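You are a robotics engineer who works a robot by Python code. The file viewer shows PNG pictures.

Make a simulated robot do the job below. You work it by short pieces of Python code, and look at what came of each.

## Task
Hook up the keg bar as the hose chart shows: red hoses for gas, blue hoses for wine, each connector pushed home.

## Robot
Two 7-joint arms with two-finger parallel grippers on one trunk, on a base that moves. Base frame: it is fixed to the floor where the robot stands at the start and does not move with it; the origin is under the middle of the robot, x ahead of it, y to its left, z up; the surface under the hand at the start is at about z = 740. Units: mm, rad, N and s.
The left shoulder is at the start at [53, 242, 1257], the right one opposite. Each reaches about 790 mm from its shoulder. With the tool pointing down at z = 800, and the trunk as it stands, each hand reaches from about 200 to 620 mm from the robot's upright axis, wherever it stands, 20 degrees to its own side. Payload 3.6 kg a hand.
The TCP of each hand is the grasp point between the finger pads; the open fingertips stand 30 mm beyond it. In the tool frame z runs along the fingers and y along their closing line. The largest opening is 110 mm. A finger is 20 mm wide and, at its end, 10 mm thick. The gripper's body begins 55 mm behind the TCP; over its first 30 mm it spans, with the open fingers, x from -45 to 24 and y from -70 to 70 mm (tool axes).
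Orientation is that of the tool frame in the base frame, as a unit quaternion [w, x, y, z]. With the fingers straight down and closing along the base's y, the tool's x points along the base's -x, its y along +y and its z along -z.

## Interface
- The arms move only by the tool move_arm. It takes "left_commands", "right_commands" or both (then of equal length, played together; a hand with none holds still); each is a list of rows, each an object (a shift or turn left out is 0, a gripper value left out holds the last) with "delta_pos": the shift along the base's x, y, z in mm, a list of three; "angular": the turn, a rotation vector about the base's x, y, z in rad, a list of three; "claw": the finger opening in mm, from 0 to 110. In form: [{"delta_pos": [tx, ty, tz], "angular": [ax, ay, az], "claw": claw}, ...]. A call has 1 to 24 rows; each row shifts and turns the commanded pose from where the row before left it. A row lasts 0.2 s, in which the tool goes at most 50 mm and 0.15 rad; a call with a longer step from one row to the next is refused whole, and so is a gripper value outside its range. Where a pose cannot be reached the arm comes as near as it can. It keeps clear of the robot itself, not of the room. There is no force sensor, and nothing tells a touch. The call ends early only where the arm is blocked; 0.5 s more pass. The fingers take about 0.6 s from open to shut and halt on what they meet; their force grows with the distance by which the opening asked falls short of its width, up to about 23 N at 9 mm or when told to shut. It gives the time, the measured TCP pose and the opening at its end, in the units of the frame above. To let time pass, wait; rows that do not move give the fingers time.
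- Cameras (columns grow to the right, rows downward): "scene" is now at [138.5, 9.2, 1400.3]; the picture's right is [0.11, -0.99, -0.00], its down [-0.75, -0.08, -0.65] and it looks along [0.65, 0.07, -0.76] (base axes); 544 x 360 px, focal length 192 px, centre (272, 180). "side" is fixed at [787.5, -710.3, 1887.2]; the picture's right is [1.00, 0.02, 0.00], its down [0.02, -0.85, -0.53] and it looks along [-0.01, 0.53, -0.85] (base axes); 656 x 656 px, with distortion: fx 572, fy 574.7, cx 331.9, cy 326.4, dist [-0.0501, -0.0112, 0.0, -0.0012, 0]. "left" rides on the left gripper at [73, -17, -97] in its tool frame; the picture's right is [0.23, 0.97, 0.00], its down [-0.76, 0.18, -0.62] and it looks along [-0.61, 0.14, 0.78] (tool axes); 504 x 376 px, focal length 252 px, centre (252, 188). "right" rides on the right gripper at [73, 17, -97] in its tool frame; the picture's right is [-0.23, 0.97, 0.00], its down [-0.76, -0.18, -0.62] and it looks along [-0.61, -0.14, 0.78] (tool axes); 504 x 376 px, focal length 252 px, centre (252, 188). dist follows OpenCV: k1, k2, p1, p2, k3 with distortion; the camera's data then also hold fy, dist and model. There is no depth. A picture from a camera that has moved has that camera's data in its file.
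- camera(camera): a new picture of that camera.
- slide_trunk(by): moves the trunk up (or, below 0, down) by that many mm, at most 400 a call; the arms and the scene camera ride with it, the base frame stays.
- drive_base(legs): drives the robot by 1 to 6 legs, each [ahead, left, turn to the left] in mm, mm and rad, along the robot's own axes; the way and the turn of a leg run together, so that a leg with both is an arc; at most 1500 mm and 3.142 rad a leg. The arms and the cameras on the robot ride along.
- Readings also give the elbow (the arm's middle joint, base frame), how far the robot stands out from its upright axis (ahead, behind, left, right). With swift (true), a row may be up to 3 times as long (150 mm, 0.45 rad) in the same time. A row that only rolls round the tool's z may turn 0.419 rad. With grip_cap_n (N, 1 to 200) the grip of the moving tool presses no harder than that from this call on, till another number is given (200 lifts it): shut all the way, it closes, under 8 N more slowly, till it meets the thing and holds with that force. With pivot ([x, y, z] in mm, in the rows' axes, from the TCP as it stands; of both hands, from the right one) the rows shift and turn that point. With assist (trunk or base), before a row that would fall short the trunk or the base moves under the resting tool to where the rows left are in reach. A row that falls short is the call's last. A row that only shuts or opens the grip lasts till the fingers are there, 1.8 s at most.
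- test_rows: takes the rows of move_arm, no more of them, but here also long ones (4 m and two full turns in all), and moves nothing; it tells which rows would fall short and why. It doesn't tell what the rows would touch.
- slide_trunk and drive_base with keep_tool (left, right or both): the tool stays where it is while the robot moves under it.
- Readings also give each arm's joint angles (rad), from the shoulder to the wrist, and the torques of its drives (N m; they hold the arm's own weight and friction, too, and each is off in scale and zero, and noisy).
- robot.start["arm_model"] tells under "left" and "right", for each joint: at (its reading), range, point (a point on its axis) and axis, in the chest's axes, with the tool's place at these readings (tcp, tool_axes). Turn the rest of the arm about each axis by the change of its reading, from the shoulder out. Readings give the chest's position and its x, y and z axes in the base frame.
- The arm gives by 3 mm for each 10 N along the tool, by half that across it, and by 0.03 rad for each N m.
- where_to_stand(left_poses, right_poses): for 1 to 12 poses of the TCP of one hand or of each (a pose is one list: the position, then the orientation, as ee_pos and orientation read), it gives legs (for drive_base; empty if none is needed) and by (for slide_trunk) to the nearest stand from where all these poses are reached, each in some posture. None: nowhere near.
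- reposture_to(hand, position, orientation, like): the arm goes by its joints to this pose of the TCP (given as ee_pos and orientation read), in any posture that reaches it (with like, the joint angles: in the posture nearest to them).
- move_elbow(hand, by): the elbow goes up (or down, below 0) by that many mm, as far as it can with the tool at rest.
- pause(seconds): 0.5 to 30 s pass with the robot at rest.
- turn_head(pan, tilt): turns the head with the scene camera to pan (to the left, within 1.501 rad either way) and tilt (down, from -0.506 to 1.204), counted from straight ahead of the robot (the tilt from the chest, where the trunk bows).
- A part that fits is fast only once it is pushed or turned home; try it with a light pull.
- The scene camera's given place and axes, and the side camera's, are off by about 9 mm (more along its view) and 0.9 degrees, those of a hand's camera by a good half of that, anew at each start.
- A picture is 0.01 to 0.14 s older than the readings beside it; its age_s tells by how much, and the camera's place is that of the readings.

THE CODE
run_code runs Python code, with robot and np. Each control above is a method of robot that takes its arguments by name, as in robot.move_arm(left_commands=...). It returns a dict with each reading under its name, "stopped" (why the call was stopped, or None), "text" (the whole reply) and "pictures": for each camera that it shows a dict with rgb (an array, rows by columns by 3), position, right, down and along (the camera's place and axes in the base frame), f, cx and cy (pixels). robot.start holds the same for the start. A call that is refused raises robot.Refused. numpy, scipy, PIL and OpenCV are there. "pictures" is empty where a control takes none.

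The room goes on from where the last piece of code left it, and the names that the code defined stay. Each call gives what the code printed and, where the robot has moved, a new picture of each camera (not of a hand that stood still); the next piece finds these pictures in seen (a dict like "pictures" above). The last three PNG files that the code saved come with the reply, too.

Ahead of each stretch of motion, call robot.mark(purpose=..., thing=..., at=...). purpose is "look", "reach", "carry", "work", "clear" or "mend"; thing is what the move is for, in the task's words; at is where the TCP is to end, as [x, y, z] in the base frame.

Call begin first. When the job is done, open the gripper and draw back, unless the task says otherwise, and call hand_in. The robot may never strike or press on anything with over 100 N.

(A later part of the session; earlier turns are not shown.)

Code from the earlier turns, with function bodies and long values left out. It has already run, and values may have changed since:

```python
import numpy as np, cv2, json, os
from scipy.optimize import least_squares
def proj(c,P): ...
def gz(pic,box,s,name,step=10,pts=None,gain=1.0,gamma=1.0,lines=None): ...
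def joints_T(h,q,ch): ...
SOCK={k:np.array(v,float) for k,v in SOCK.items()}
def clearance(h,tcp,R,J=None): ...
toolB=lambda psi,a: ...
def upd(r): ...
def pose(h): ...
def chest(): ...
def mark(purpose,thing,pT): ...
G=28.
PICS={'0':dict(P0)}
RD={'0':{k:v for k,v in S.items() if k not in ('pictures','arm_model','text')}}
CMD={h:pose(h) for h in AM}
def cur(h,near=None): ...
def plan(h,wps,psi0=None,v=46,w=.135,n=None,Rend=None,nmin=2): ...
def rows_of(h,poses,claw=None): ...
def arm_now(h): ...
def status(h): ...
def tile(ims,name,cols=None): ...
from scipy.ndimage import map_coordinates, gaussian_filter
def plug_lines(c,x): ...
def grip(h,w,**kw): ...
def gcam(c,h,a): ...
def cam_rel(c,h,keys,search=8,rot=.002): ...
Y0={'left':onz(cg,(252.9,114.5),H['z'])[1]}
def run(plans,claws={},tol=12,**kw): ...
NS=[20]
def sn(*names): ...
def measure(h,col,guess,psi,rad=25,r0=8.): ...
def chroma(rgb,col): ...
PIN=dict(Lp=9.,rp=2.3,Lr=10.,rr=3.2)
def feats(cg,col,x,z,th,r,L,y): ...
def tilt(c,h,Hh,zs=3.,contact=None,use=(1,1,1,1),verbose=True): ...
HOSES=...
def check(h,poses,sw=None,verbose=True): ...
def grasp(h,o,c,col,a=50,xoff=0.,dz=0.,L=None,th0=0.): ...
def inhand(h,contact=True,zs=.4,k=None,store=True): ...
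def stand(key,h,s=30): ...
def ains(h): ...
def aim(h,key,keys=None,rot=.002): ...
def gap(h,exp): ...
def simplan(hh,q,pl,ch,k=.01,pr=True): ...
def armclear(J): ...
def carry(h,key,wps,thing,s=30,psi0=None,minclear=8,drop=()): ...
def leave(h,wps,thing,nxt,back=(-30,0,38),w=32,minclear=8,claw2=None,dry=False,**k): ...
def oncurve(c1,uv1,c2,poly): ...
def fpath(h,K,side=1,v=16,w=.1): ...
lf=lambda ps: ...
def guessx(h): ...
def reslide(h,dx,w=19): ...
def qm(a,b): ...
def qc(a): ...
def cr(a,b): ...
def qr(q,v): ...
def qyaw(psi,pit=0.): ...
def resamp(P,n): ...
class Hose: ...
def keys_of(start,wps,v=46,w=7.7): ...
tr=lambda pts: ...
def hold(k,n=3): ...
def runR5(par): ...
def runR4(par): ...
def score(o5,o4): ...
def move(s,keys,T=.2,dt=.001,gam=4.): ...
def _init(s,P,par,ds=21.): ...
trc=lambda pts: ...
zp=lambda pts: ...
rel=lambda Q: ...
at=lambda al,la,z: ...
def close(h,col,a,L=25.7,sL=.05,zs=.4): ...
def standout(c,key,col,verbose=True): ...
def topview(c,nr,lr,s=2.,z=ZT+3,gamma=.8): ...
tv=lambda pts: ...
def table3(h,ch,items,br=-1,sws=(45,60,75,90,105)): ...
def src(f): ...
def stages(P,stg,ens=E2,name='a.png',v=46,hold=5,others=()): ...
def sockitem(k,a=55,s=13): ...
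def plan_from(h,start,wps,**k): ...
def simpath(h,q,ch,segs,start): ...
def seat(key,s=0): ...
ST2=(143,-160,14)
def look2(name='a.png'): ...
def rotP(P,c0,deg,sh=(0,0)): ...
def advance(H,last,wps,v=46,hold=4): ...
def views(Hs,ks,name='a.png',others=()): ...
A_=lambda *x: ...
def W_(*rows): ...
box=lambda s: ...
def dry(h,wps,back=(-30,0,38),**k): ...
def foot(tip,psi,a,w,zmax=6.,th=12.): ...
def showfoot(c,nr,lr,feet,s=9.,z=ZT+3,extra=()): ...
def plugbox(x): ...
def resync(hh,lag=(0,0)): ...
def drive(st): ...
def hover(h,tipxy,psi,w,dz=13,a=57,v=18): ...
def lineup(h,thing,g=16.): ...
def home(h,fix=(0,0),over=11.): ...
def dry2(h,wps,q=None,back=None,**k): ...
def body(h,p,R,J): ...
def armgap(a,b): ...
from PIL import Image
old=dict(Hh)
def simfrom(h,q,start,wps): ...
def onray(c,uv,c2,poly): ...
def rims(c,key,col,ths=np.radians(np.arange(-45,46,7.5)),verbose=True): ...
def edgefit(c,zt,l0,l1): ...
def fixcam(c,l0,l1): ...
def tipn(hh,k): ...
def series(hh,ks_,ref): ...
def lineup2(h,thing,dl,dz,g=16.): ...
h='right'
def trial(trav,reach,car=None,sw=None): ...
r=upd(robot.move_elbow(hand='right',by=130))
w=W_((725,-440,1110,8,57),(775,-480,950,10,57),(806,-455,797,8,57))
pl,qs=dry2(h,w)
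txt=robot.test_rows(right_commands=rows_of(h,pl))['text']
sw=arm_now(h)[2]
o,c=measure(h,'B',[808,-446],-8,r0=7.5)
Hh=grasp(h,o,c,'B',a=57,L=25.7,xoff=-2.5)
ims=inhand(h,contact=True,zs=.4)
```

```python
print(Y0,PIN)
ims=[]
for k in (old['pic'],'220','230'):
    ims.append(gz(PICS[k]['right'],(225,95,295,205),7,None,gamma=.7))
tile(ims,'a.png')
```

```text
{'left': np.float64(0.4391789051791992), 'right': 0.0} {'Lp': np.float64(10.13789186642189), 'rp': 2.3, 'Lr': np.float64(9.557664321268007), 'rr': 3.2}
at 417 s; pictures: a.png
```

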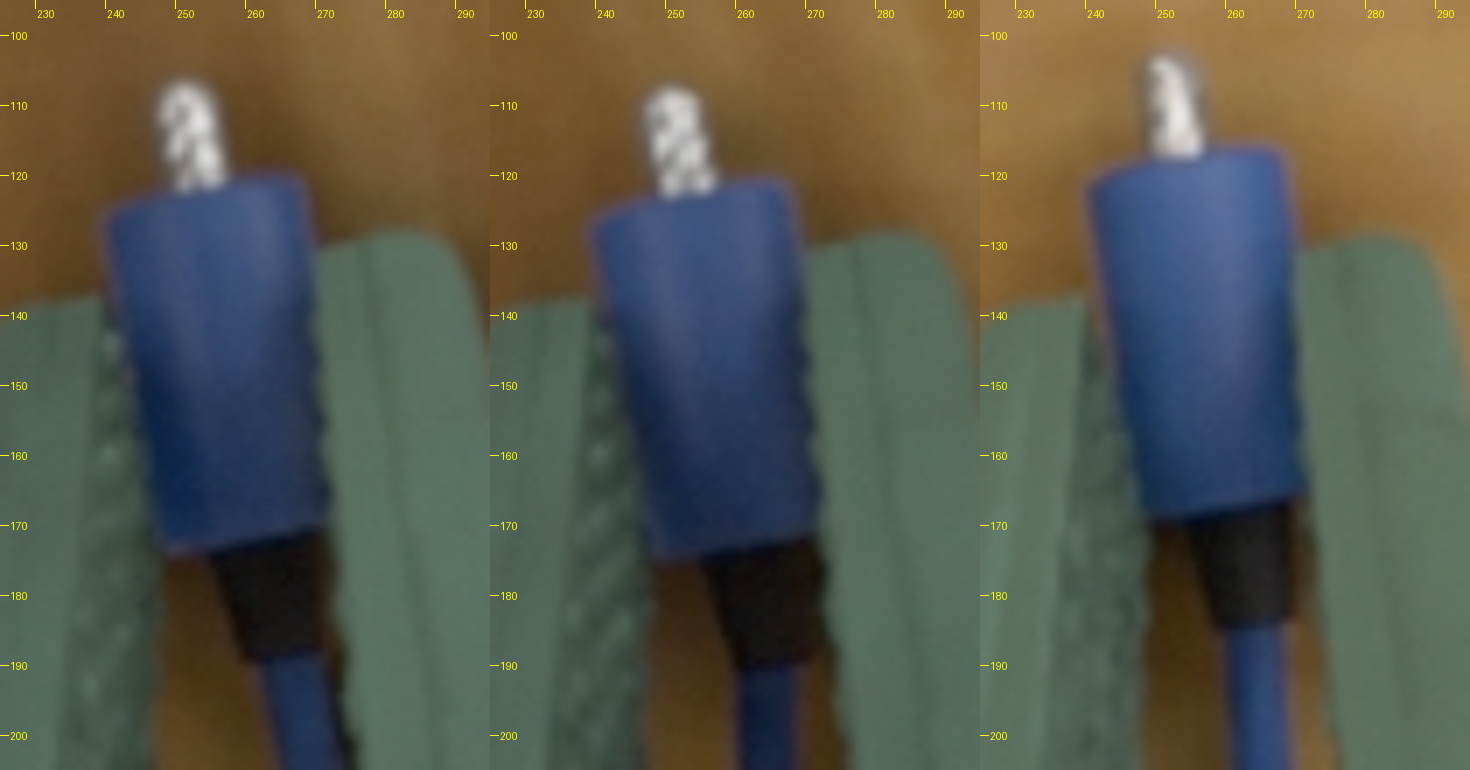

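```python
def lateral(c,h,Hh,x,z,th):
    cg=gcam(c,h,Hh['a'])[0];a=c['rgb'].astype(float);M=chroma(c['rgb'],'B');ys=np.arange(-12,12.01,.1);o={}
    d=np.array([np.cos(th),0,np.sin(th)])
    prof=lambda img,s:map_coordinates(img,(proj(cg,A_(x,0,z)+d*s+np.outer(ys,[0,1,0]))[:,::-1]-.5).T,order=1)
    def cen(pr,w):
        lo=np.interp(ys,[-w,w],[pr[np.abs(ys+w)<.5].mean(),pr[np.abs(ys-w)<.5].mean()]);hi=pr[np.abs(ys)<w*.35].mean();t=np.clip((pr-lo)/(hi-lo),0,1)*(np.abs(ys)<w);return round((t*ys).sum()/t.sum(),2),round(t.sum()*.1,2)
    o['front']=cen(np.mean([prof(M,s) for s in(10,10.5,11,11.5)],0),10)
    o['pin']=cen(np.mean([prof((a[...,0]-a[...,2])/(a[...,0]+a[...,2]+8),s) for s in np.arange(16,20.1,.5)],0),5)
    o['hose']=cen(np.mean([prof(M,s) for s in(-24,-24.5,-25)],0),4.6)
    o['relief']=cen(np.mean([prof(a[...,0],s) for s in(-20,-20.5,-21)],0),4.6)
    return o
for k,x0 in ((old['pic'],1.7),('220',1.2),('230',4.)):
    c_=PICS[k]['right'];H0=dict(Hh,x=x0,z=0.,th=-.02,r=7.5);cg=gcam(c_,h,57)[0]
    x,m,res=tilt(c_,h,H0,zs=5.,contact=None)
    F_=lambda v:feats(cg,'B',v[0],v[1],-.02,7.5,25.7,-.3);uv=F_([x0,0]);dn=(uv[0]-uv[3])/np.linalg.norm(uv[0]-uv[3])
    s=least_squares(lambda v:(F_(v)-m)@dn,[x0,0.]);print(k,'pitch fixed: x,z',s.x.round(2),s.fun.round(2),lateral(c_,h,H0,s.x[0],s.x[1],-.02))
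```

```text
tilt fit x 1.77 z -0.34 pitch -0.9 L 25.67  pin z -0.63 res [ 0.1 -0.2  0.2 -0.2 -0.1  0.  -0.1]
174 pitch fixed: x,z [ 1.76 -0.39] [-0.02  0.    0.08 -0.07] {'front': (np.float64(-0.15), np.float64(15.93)), 'pin': (np.float64(-0.24), np.float64(5.84)), 'hose': (np.float64(-0.62), np.float64(4.96)), 'relief': (np.float64(-0.07), np.float64(7.06))}
tilt fit x 1.17 z 0.97 pitch -2.2 L 25.66  pin z 0.26 res [-0.1  0.2 -0.4  0.3  0.2 -0.  -0.1]
220 pitch fixed: x,z [1.23 0.55] [ 0.14 -0.11 -0.19  0.18] {'front': (np.float64(-0.01), np.float64(15.83)), 'pin': (np.float64(-0.03), np.float64(5.68)), 'hose': (np.float64(0.81), np.float64(4.88)), 'relief': (np.float64(-0.23), np.float64(6.66))}
tilt fit x 4.11 z -1.31 pitch -2.0 L 25.67  pin z -1.98 res [ 0.1 -0.2  0.6 -0.4 -0.3  0.1 -0.1]
230 pitch fixed: x,z [ 4.17 -1.71] [ 0.15 -0.2   0.09 -0.03] {'front': (np.float64(-0.59), np.float64(15.74)), 'pin': (np.float64(-0.83), np.float64(5.51)), 'hose': (np.float64(0.59), np.float64(4.71)), 'relief': (np.float64(0.3), np.float64(7.0))}
at 417 s; pictures: none, as the robot has not moved
```

```python
Hh.update(x=4.15,z=-2.1,th=np.radians(-1.7),r=7.5)
a1=ains(h);S0=stand('T2',h,28);B4old=HOSES.pop('B4');print(a1,S0)
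for w in ([(A_(797,-457,800),7,57),(A_(735,-480,950),10,57),(A_(665,-385,1105),6,a1),(A_(645,-205,1150),3,a1),(A_(682,-55,1140),1.5,a1),(S0,1.5,a1)],):
    pl,qs=dry2(h,w);print([round(np.linalg.norm(p_+G*R_[:,2]-[600,-360,890])) for p_,R_ in pl]);print([clearance(h,p_,R_)[0][0] for p_,R_ in pl])
pL,RL=pose('left');JL=arm_now('left')[1]
print([armgap(('left',pL,RL,JL),(h,p_,R_,joints_T(h,q_,chest()))) for (p_,R_),q_ in zip(pl,qs)])
```

```text
55.3 [ 734.3   -13.64 1117.6 ]
sim sw [60 61 65 69 74 80 85 89 91 91 89 86 82 78 75 73 73 74 77 79] margin 0.16 row 10 joint 4 arm (52, 'keg4') all (20, 'grip-keg4') hose (72, 'grip-P3')
right 20 rows; clear ((20, 'grip-keg4'), 0) hose ((73, 'grip-A'), 19) | every row is in reach
[(52, 70), (65, 72), (86, 73), (98, 80), (112, 93), (130, 105), (152, 106), (175, 95), (196, 84), (200, 78), (212, 80), (223, 87), (231, 96), (235, 94), (236, 87), (235, 79), (232, 80), (216, 95), (187, 84), (170, 73)]
[254, 236, 215, 200, 192, 190, 192, 199, 211, 226, 240, 258, 278, 301, 325, 353, 382, 411, 427, 436]
[20, 27, 36, 57, 67, 86, 94, 106, 100, 96, 103, 110, 119, 126, 122, 112, 107, 102, 73, 56]
[367, 367, 367, 367, 367, 367, 367, 367, 367, 367, 367, 367, 367, 342, 297, 255, 216, 187, 182, 183]
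at 417 s; pictures: scene, side
```

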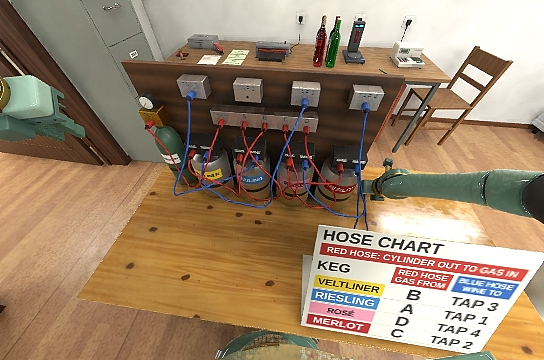

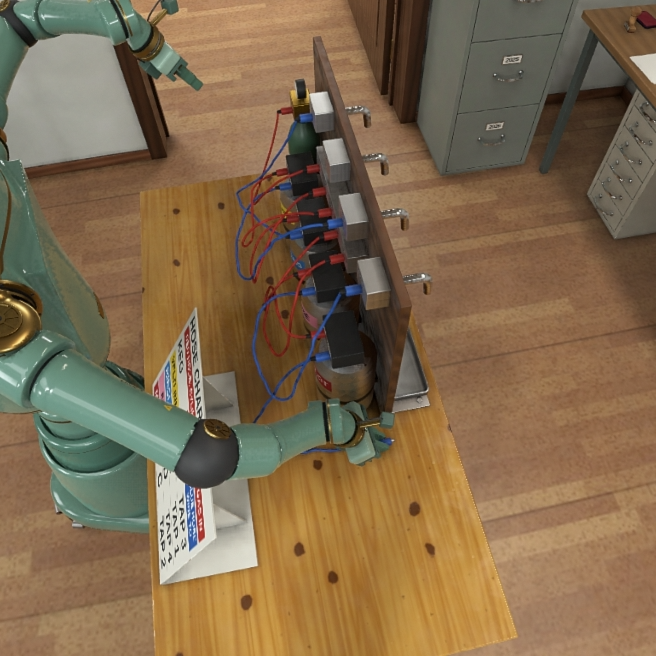

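```python
txt=robot.test_rows(right_commands=rows_of(h,pl))['text'];assert txt.startswith('every row'),txt
mark('carry','Merlot wine hose to Tap 2',pl[-1][0]);run({h:pl});status(h);print(armclear(arm_now(h)[1]))
im=aim(h,'T2',keys=['T2']);tile([im],'b.png')
c_=PICS[Hh['ref']][h];print(lateral(c_,h,Hh,Hh['x'],Hh['z'],Hh['th']))
p=sn('scene','side');tile([gz(p['scene'],(130,60,410,260),3.3,None,step=0,gamma=.8),gz(p['side'],(205,100,400,430),2,None,step=0,gamma=.75)],'a.png')
```

```text
right tip [ 734.77  -14.95 1119.98] psi,a [ 1.7 55.3] lag [ 0.47 -1.33  2.38] [-0.1  -0.01  0.22] w 14.4 sw 70 q [ 2.    0.05 -1.79  1.32  1.83 -1.67 -1.13] [(55, 'grip-tap2'), (118, 'cam-tap2')]
(171, 'tap2')
edge change since grasp [0.3 0.1 0.1]
rings ['T2'] cam shift [-1.76  1.36 -0.21] [-0.02 -0.01 -0.  ] res 0.01 sd z 1.42
offset to socket [-29.32   0.74   1.95] axis [ 1.72 -0.03]
{'front': (np.float64(-0.96), np.float64(15.9)), 'pin': (np.float64(-0.73), np.float64(6.54)), 'hose': (np.float64(-0.04), np.float64(4.76)), 'relief': (np.float64(0.13), np.float64(6.6))}
at 422 s; pictures: scene, right, side, b.png, a.png
```

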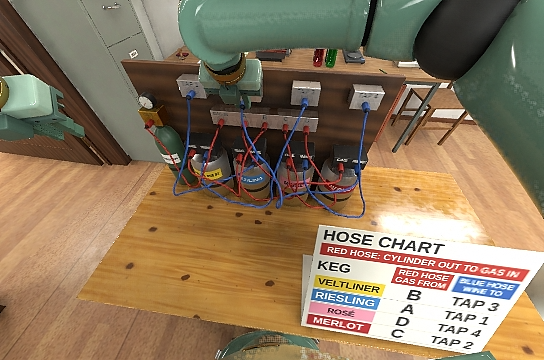

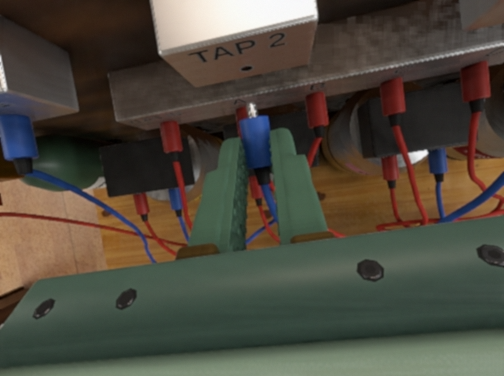

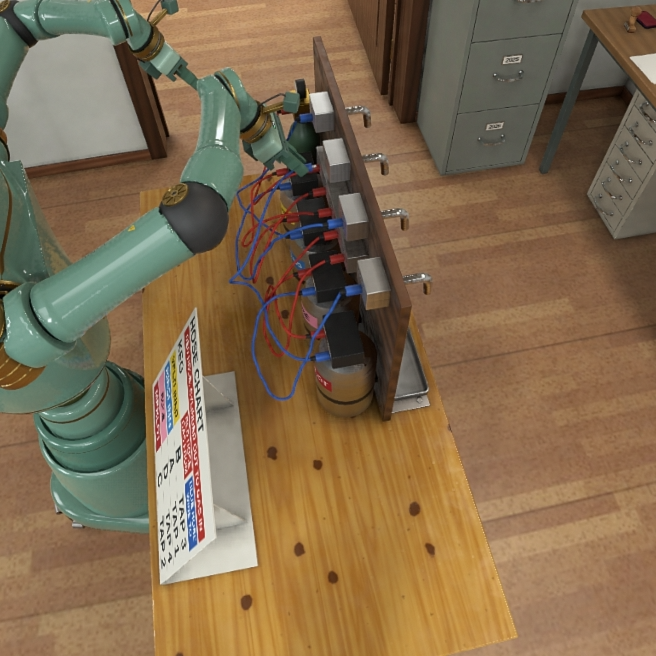

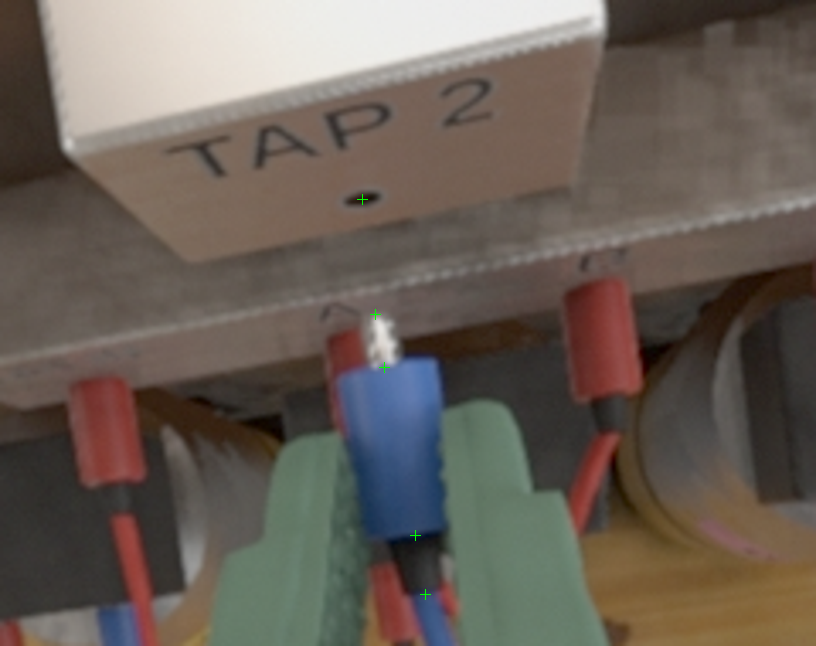

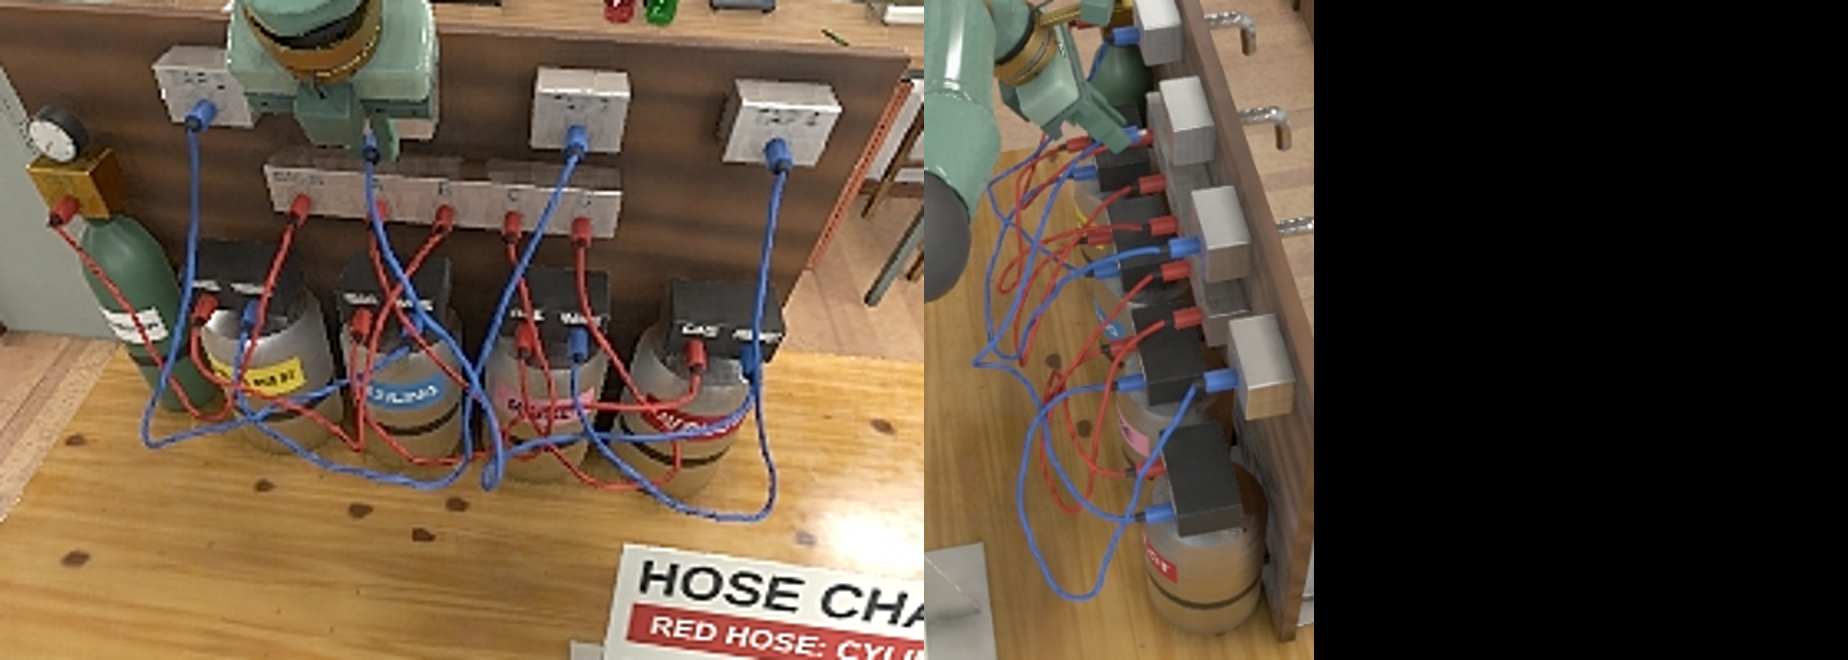

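```python
k3=[k for k in PICS if k.isdigit() and 220<int(k)<226 and 'right' in PICS[k]];print(k3,[RD[k]['time'] for k in k3])
def edges_box(c,s):
    g=gaussian_filter(c['rgb'].astype(float).mean(2),.6);out={}
    smp=lambda P:map_coordinates(g,(proj(c,P)[:,::-1]-.5).T,order=1)
    ls=np.arange(-50,50,.05)
    for nm,(dn,dz) in {'face':(0,22),'face2':(0,12),'top':(8,35)}.items():
        pr=np.mean([smp(s+np.c_[0*ls+dn+(d if nm=='top' else 0),ls,0*ls+dz+(0 if nm=='top' else d)]) for d in np.arange(-3,3.1,.5)],0);gd=np.abs(np.gradient(gaussian_filter(pr,4)))
        m1=(ls>30)&(ls<42);m2=(ls<-30)&(ls>-42);a_,b_=ls[m1][gd[m1].argmax()],ls[m2][gd[m2].argmax()];out[nm]=(round(a_,2),round(b_,2),round(a_-b_,2))
    return out
c3,_=cam_rel(PICS[k3[0]]['right'],'right',['T3'],rot=.002);print('T3',(c3['position']-SOCK['T3']).round(2),edges_box(c3,SOCK['T3']))
c2=Hh['cref'];print('T2',(c2['position']-SOCK['T2']).round(2),edges_box(c2,SOCK['T2']))
def rect(c,s):
    L,Z=np.meshgrid(np.arange(45,-45,-.12),np.arange(42,-20,-.12));P=s+np.c_[0*L.ravel(),L.ravel(),Z.ravel()];uv=proj(c,P)
    return Image.fromarray(np.stack([map_coordinates(c['rgb'][...,i].astype(float),[uv[:,1]-.5,uv[:,0]-.5],order=3) for i in range(3)],-1).reshape(*L.shape,3).clip(0,255).astype(np.uint8))
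tile([rect(c3,SOCK['T3']),rect(c2,SOCK['T2'])],'a.png')
```

```text
['221', '223', '224', '225'] [400.5, 401.4, 402.7, 403.4]
rings ['T3'] cam shift [0.85 0.44 0.22] [ 0.01 -0.   -0.  ] res 0.00 sd z 1.42
T3 [-54.32 -10.94 136.15] {'face': (np.float64(33.9), np.float64(-34.45), np.float64(68.35)), 'face2': (np.float64(33.8), np.float64(-34.55), np.float64(68.35)), 'top': (np.float64(33.15), np.float64(-30.15), np.float64(63.3))}
T2 [-57.9  -13.1  141.92] {'face': (np.float64(34.1), np.float64(-34.65), np.float64(68.75)), 'face2': (np.float64(34.15), np.float64(-34.8), np.float64(68.95)), 'top': (np.float64(33.6), np.float64(-33.45), np.float64(67.05))}
at 422 s; pictures: a.png
```

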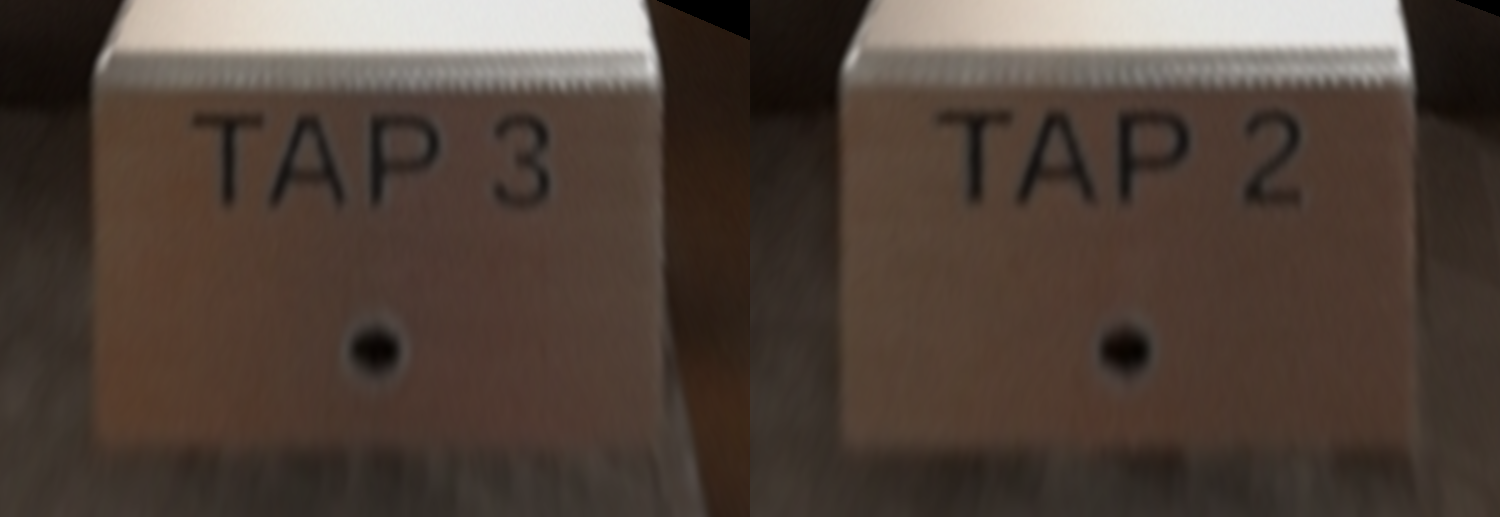

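```python
gg,q=lineup2(h,'Merlot wine hose into Tap 2',0.,-.9);print(Hh['now']);status(h)
cN,_=cam_rel(PICS[str(NS[0])][h],h,['T2'],rot=.002);print((cN['position']-SOCK['T2']).round(2),edges_box(cN,SOCK['T2']))
cN3,_=cam_rel(PICS['223'][h],h,['T3'],rot=.002);print('T3',(cN3['position']-SOCK['T3']).round(2),edges_box(cN3,SOCK['T3']))
tile([gz(PICS['223'][h],(205,50,305,200),6,None,step=10,gamma=.7),gz(PICS[str(NS[0])][h],(205,50,305,200),6,None,step=10,gamma=.7)],'a.png')
```

```text
front-socket [-14.09   0.25   0.84] match 0.96 force [-0.   0.2 -0.1] lag [ 0.7 -0.3  1.6] slip [ 0.3 -0.1  0. ]
by readings [-15.82   1.73   0.25]
[-14.09   0.25   0.25]
right tip [ 748.22  -13.94 1118.24] psi,a [ 1.8 55.4] lag [ 0.65 -0.34  1.58] [-0.12  0.14  0.32] w 14.4 sw 71 q [ 1.98  0.05 -1.78  1.25  1.81 -1.66 -1.19] [(41, 'grip-tap2'), (111, 'cam-tap2')]
rings ['T2'] cam shift [-0.03  0.02 -0.  ] [-0. -0. -0.] res 0.00 sd z 1.45
[-42.34 -13.4  140.42] {'face': (np.float64(33.45), np.float64(-34.65), np.float64(68.1)), 'face2': (np.float64(33.5), np.float64(-35.15), np.float64(68.65)), 'top': (np.float64(33.4), np.float64(-34.25), np.float64(67.65))}
rings ['T3'] cam shift [-0.17 -0.83 -0.12] [-0.    0.01  0.  ] res 0.00 sd z 1.45
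T3 [-40.84 -12.5  136.29] {'face': (np.float64(33.1), np.float64(-34.05), np.float64(67.15)), 'face2': (np.float64(33.4), np.float64(-34.35), np.float64(67.75)), 'top': (np.float64(32.85), np.float64(-33.6), np.float64(66.45))}
at 422 s; pictures: scene, right, side, a.png
```

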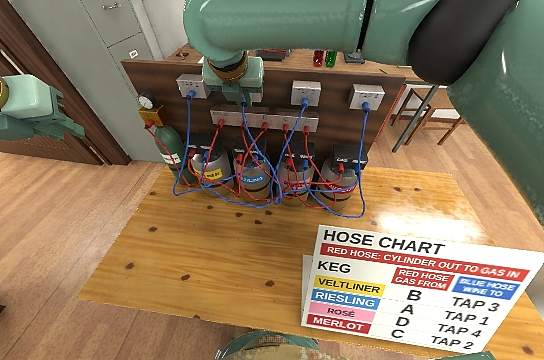

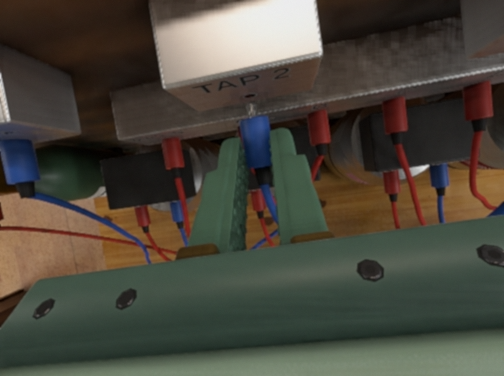

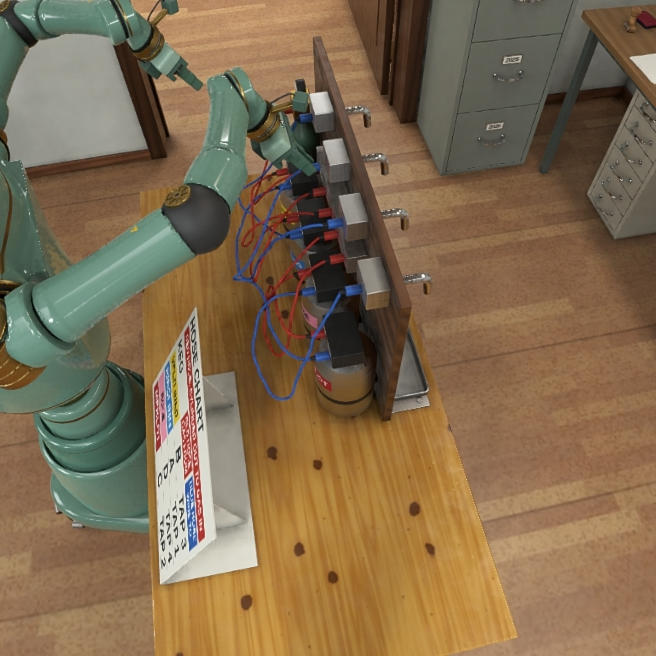

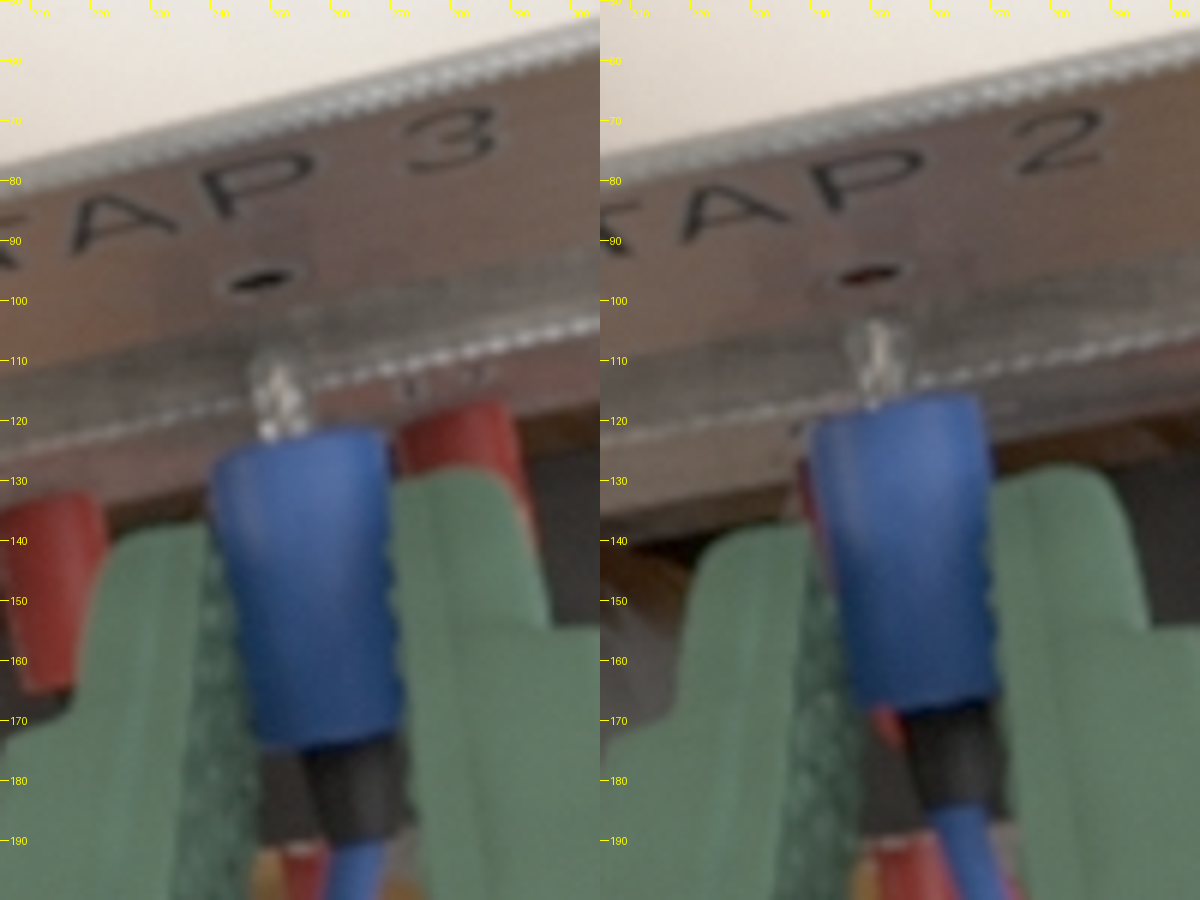

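```python
Hh['now'][0]=-14.3
home(h,fix=(0.2,0.3))
```

```text
front-socket [-4.74  0.08  0.95] match 0.93 force [10.5  1.9  2.7] lag [-5.  -1.8  0.3] slip [0.5 0.1 0. ]
front-socket [2.12 0.8  1.13] match 0.87 force [14.6  1.4 -3.6] lag [-7.2 -0.3  1.3] slip [-2.6 -2.4 -2.4]
front-socket [1.92 0.71 1.34] match 0.86 force [-1.6 -0.5 -0.6] lag [2.1 0.1 0.9] slip [-2.6 -2.4 -2.4]
right tip [ 764.05  -13.3  1117.87] psi,a [ 1.7 55.3] lag [2.13 0.07 0.88] [0.01 0.02 0.24] w 14.5 sw 73 q [ 1.95  0.04 -1.77  1.18  1.79 -1.65 -1.25] [(20, 'grip-plugT2'), (101, 'wrist-plugT2')]
T2 [26.29 35.89]
at 425 s; pictures: scene, right, side, a.png
```

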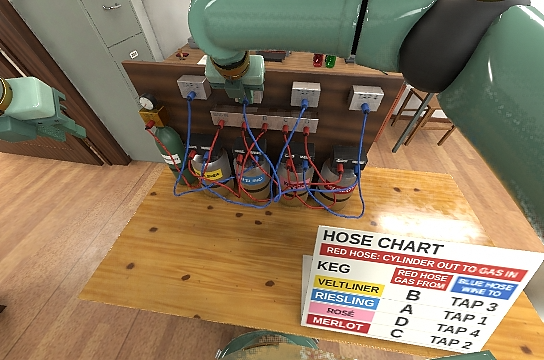

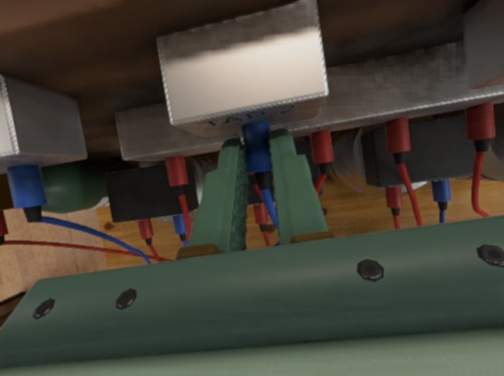

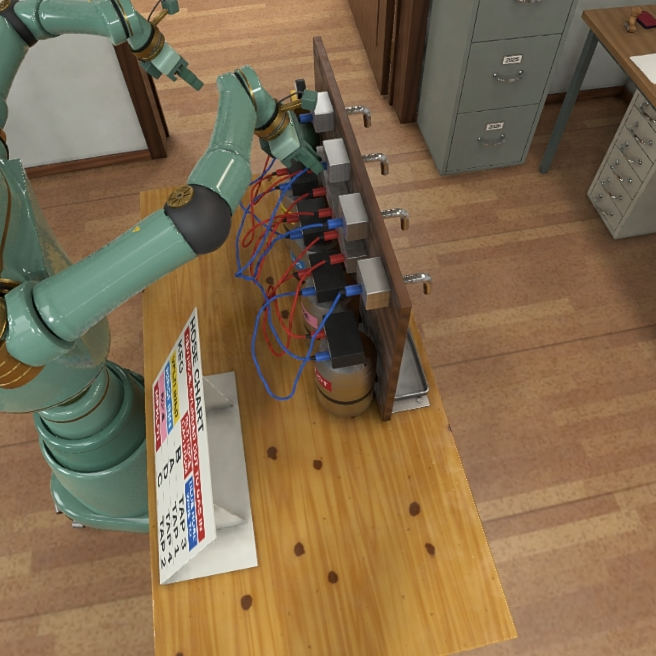

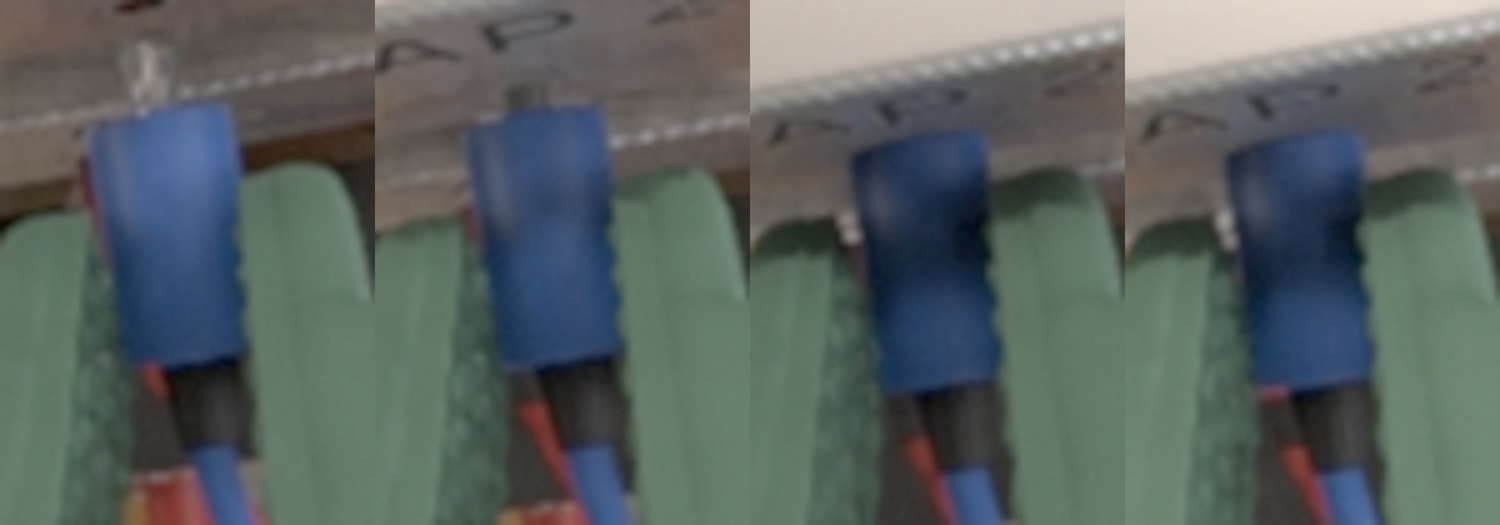

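```python
p0,R0=CMD[h]
run({h:[(p0+[x,0,0],R0) for x in (6,12)]},tol=20);g,q,F=gap(h,-2);standout(Hh['cnow'],'T2','B')
run({h:[(p0+[x,0,0],R0) for x in (6,2.5)]},tol=20);g,q,F=gap(h,-2);standout(Hh['cnow'],'T2','B');rims(Hh['cnow'],'T2','B');status(h)
```

```text
front-socket [2.09 0.84 1.14] match 0.83 force [19.2  3.4  1.1] lag [-7.5  0.3  2.4] slip [-2.6 -2.5 -2.4]
T2 [26.  35.7]
front-socket [1.92 0.67 1.6 ] match 0.83 force [ 3.6 -0.2 -0.6] lag [1.6 0.2 1.9] slip [-2.6 -2.5 -2.4]
T2 [26.31 35.91]
T2 rear 26.35±0.25 front -0.08±0.43  mid 13.13 L 26.43
right tip [ 765.86  -13.3  1118.77] psi,a [ 1.7 55.7] lag [1.59 0.16 1.88] [-0.17  0.4   0.17] w 14.5 sw 73 q [ 1.94  0.03 -1.76  1.16  1.79 -1.65 -1.26] [(20, 'grip-plugT2'), (101, 'wrist-tap2')]
at 426 s; pictures: scene, side
```

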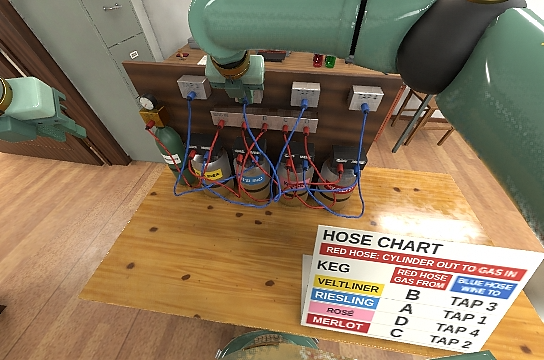

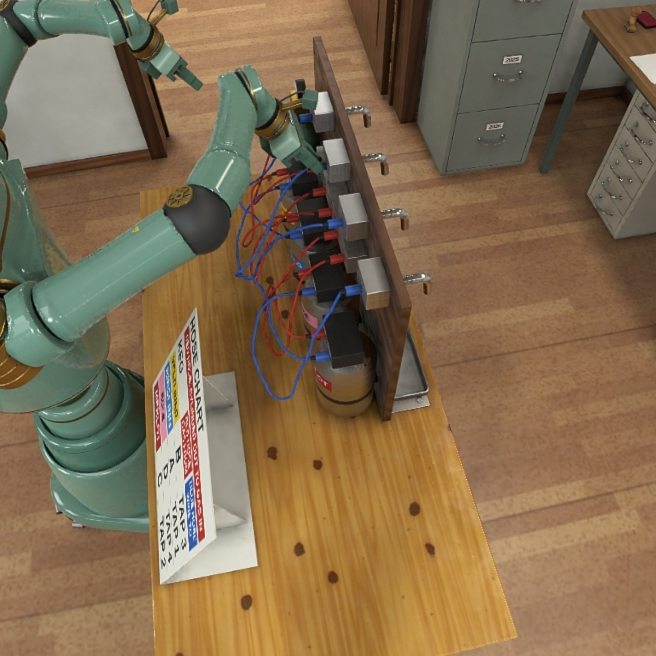

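```python
P,psi,a=cur(h,0);pl=plan(h,[(P+[-30,0,38],psi,a)]+W_((650,-150,1190,0,57)),psi0=psi);cl,ok=check(h,pl);simplan(h,arm_now(h)[0],pl,chest());assert ok and cl>15
mark('clear','blue hose at Tap 2',pl[-1][0]);grip(h,24)
g,q,F=gap(h,-2);cT2=Hh['cnow']
for k,col in(('T2','B'),('T1','B'),('IN','R'),('B','R'),('C','R'),('D','R')): standout(cT2,k,col)
gz(cT2,(0,0,504,240),3,'b.png',step=0,gamma=.7)
run({h:pl},{h:[None]*3+[50.]*(len(pl)-3)});status(h);status('left')
pF=sn('scene','side','left','right')
gz(pF['right'],(0,0,504,290),3,'a.png',step=0,gamma=.7);gz(pF['scene'],(130,60,410,240),5.4,'c.png',step=0,gamma=.8);
```

```text
right 7 rows; clear ((37, 'grip-plugT2'), 0) hose ((107, 'grip-B3'), 4) | every row is in reach
sim sw [73 72 71 70 70 70 71] margin 0.44 row 0 joint 2 arm (165, 'plugT2') all (37, 'grip-plugT2') hose (107, 'grip-B3')
front-socket [3.01 0.08 1.18] match 0.84 force [-1.  -0.3  0.9] lag [ 1.8 -0.9  0.5] slip [-3.  -2.8 -2.8]
T2 [26.27 36.01]
T1 [26.   35.72]
IN [26.73 35.82]
B [26.51 35.59]
C [27.22 36.38]
D [27.28 36.5 ]
right tip [ 650.82 -150.2  1191.83] psi,a [ 0.2 57. ] lag [ 0.8  -0.12  1.82] [-0.28 -0.05  0.16] w 50.0 sw 68 q [ 2.28  0.47 -1.77  1.94  2.1  -1.84 -0.89] [(146, 'grip-plugT3'), (222, 'cam-tap3')]
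left tip [ 549.84  278.91 1135.72] psi,a [24.5 57. ] lag [-1.31  1.51  0.5 ] [0. 0. 0.] w 23.8 sw 96 q [ 1.85  1.2  -1.46  2.12  1.83 -1.82 -1.48] [(207, 'grip-reg'), (252, 'cam-reg')]
at 429 s; pictures: scene, right, side, b.png, a.png, c.png
```

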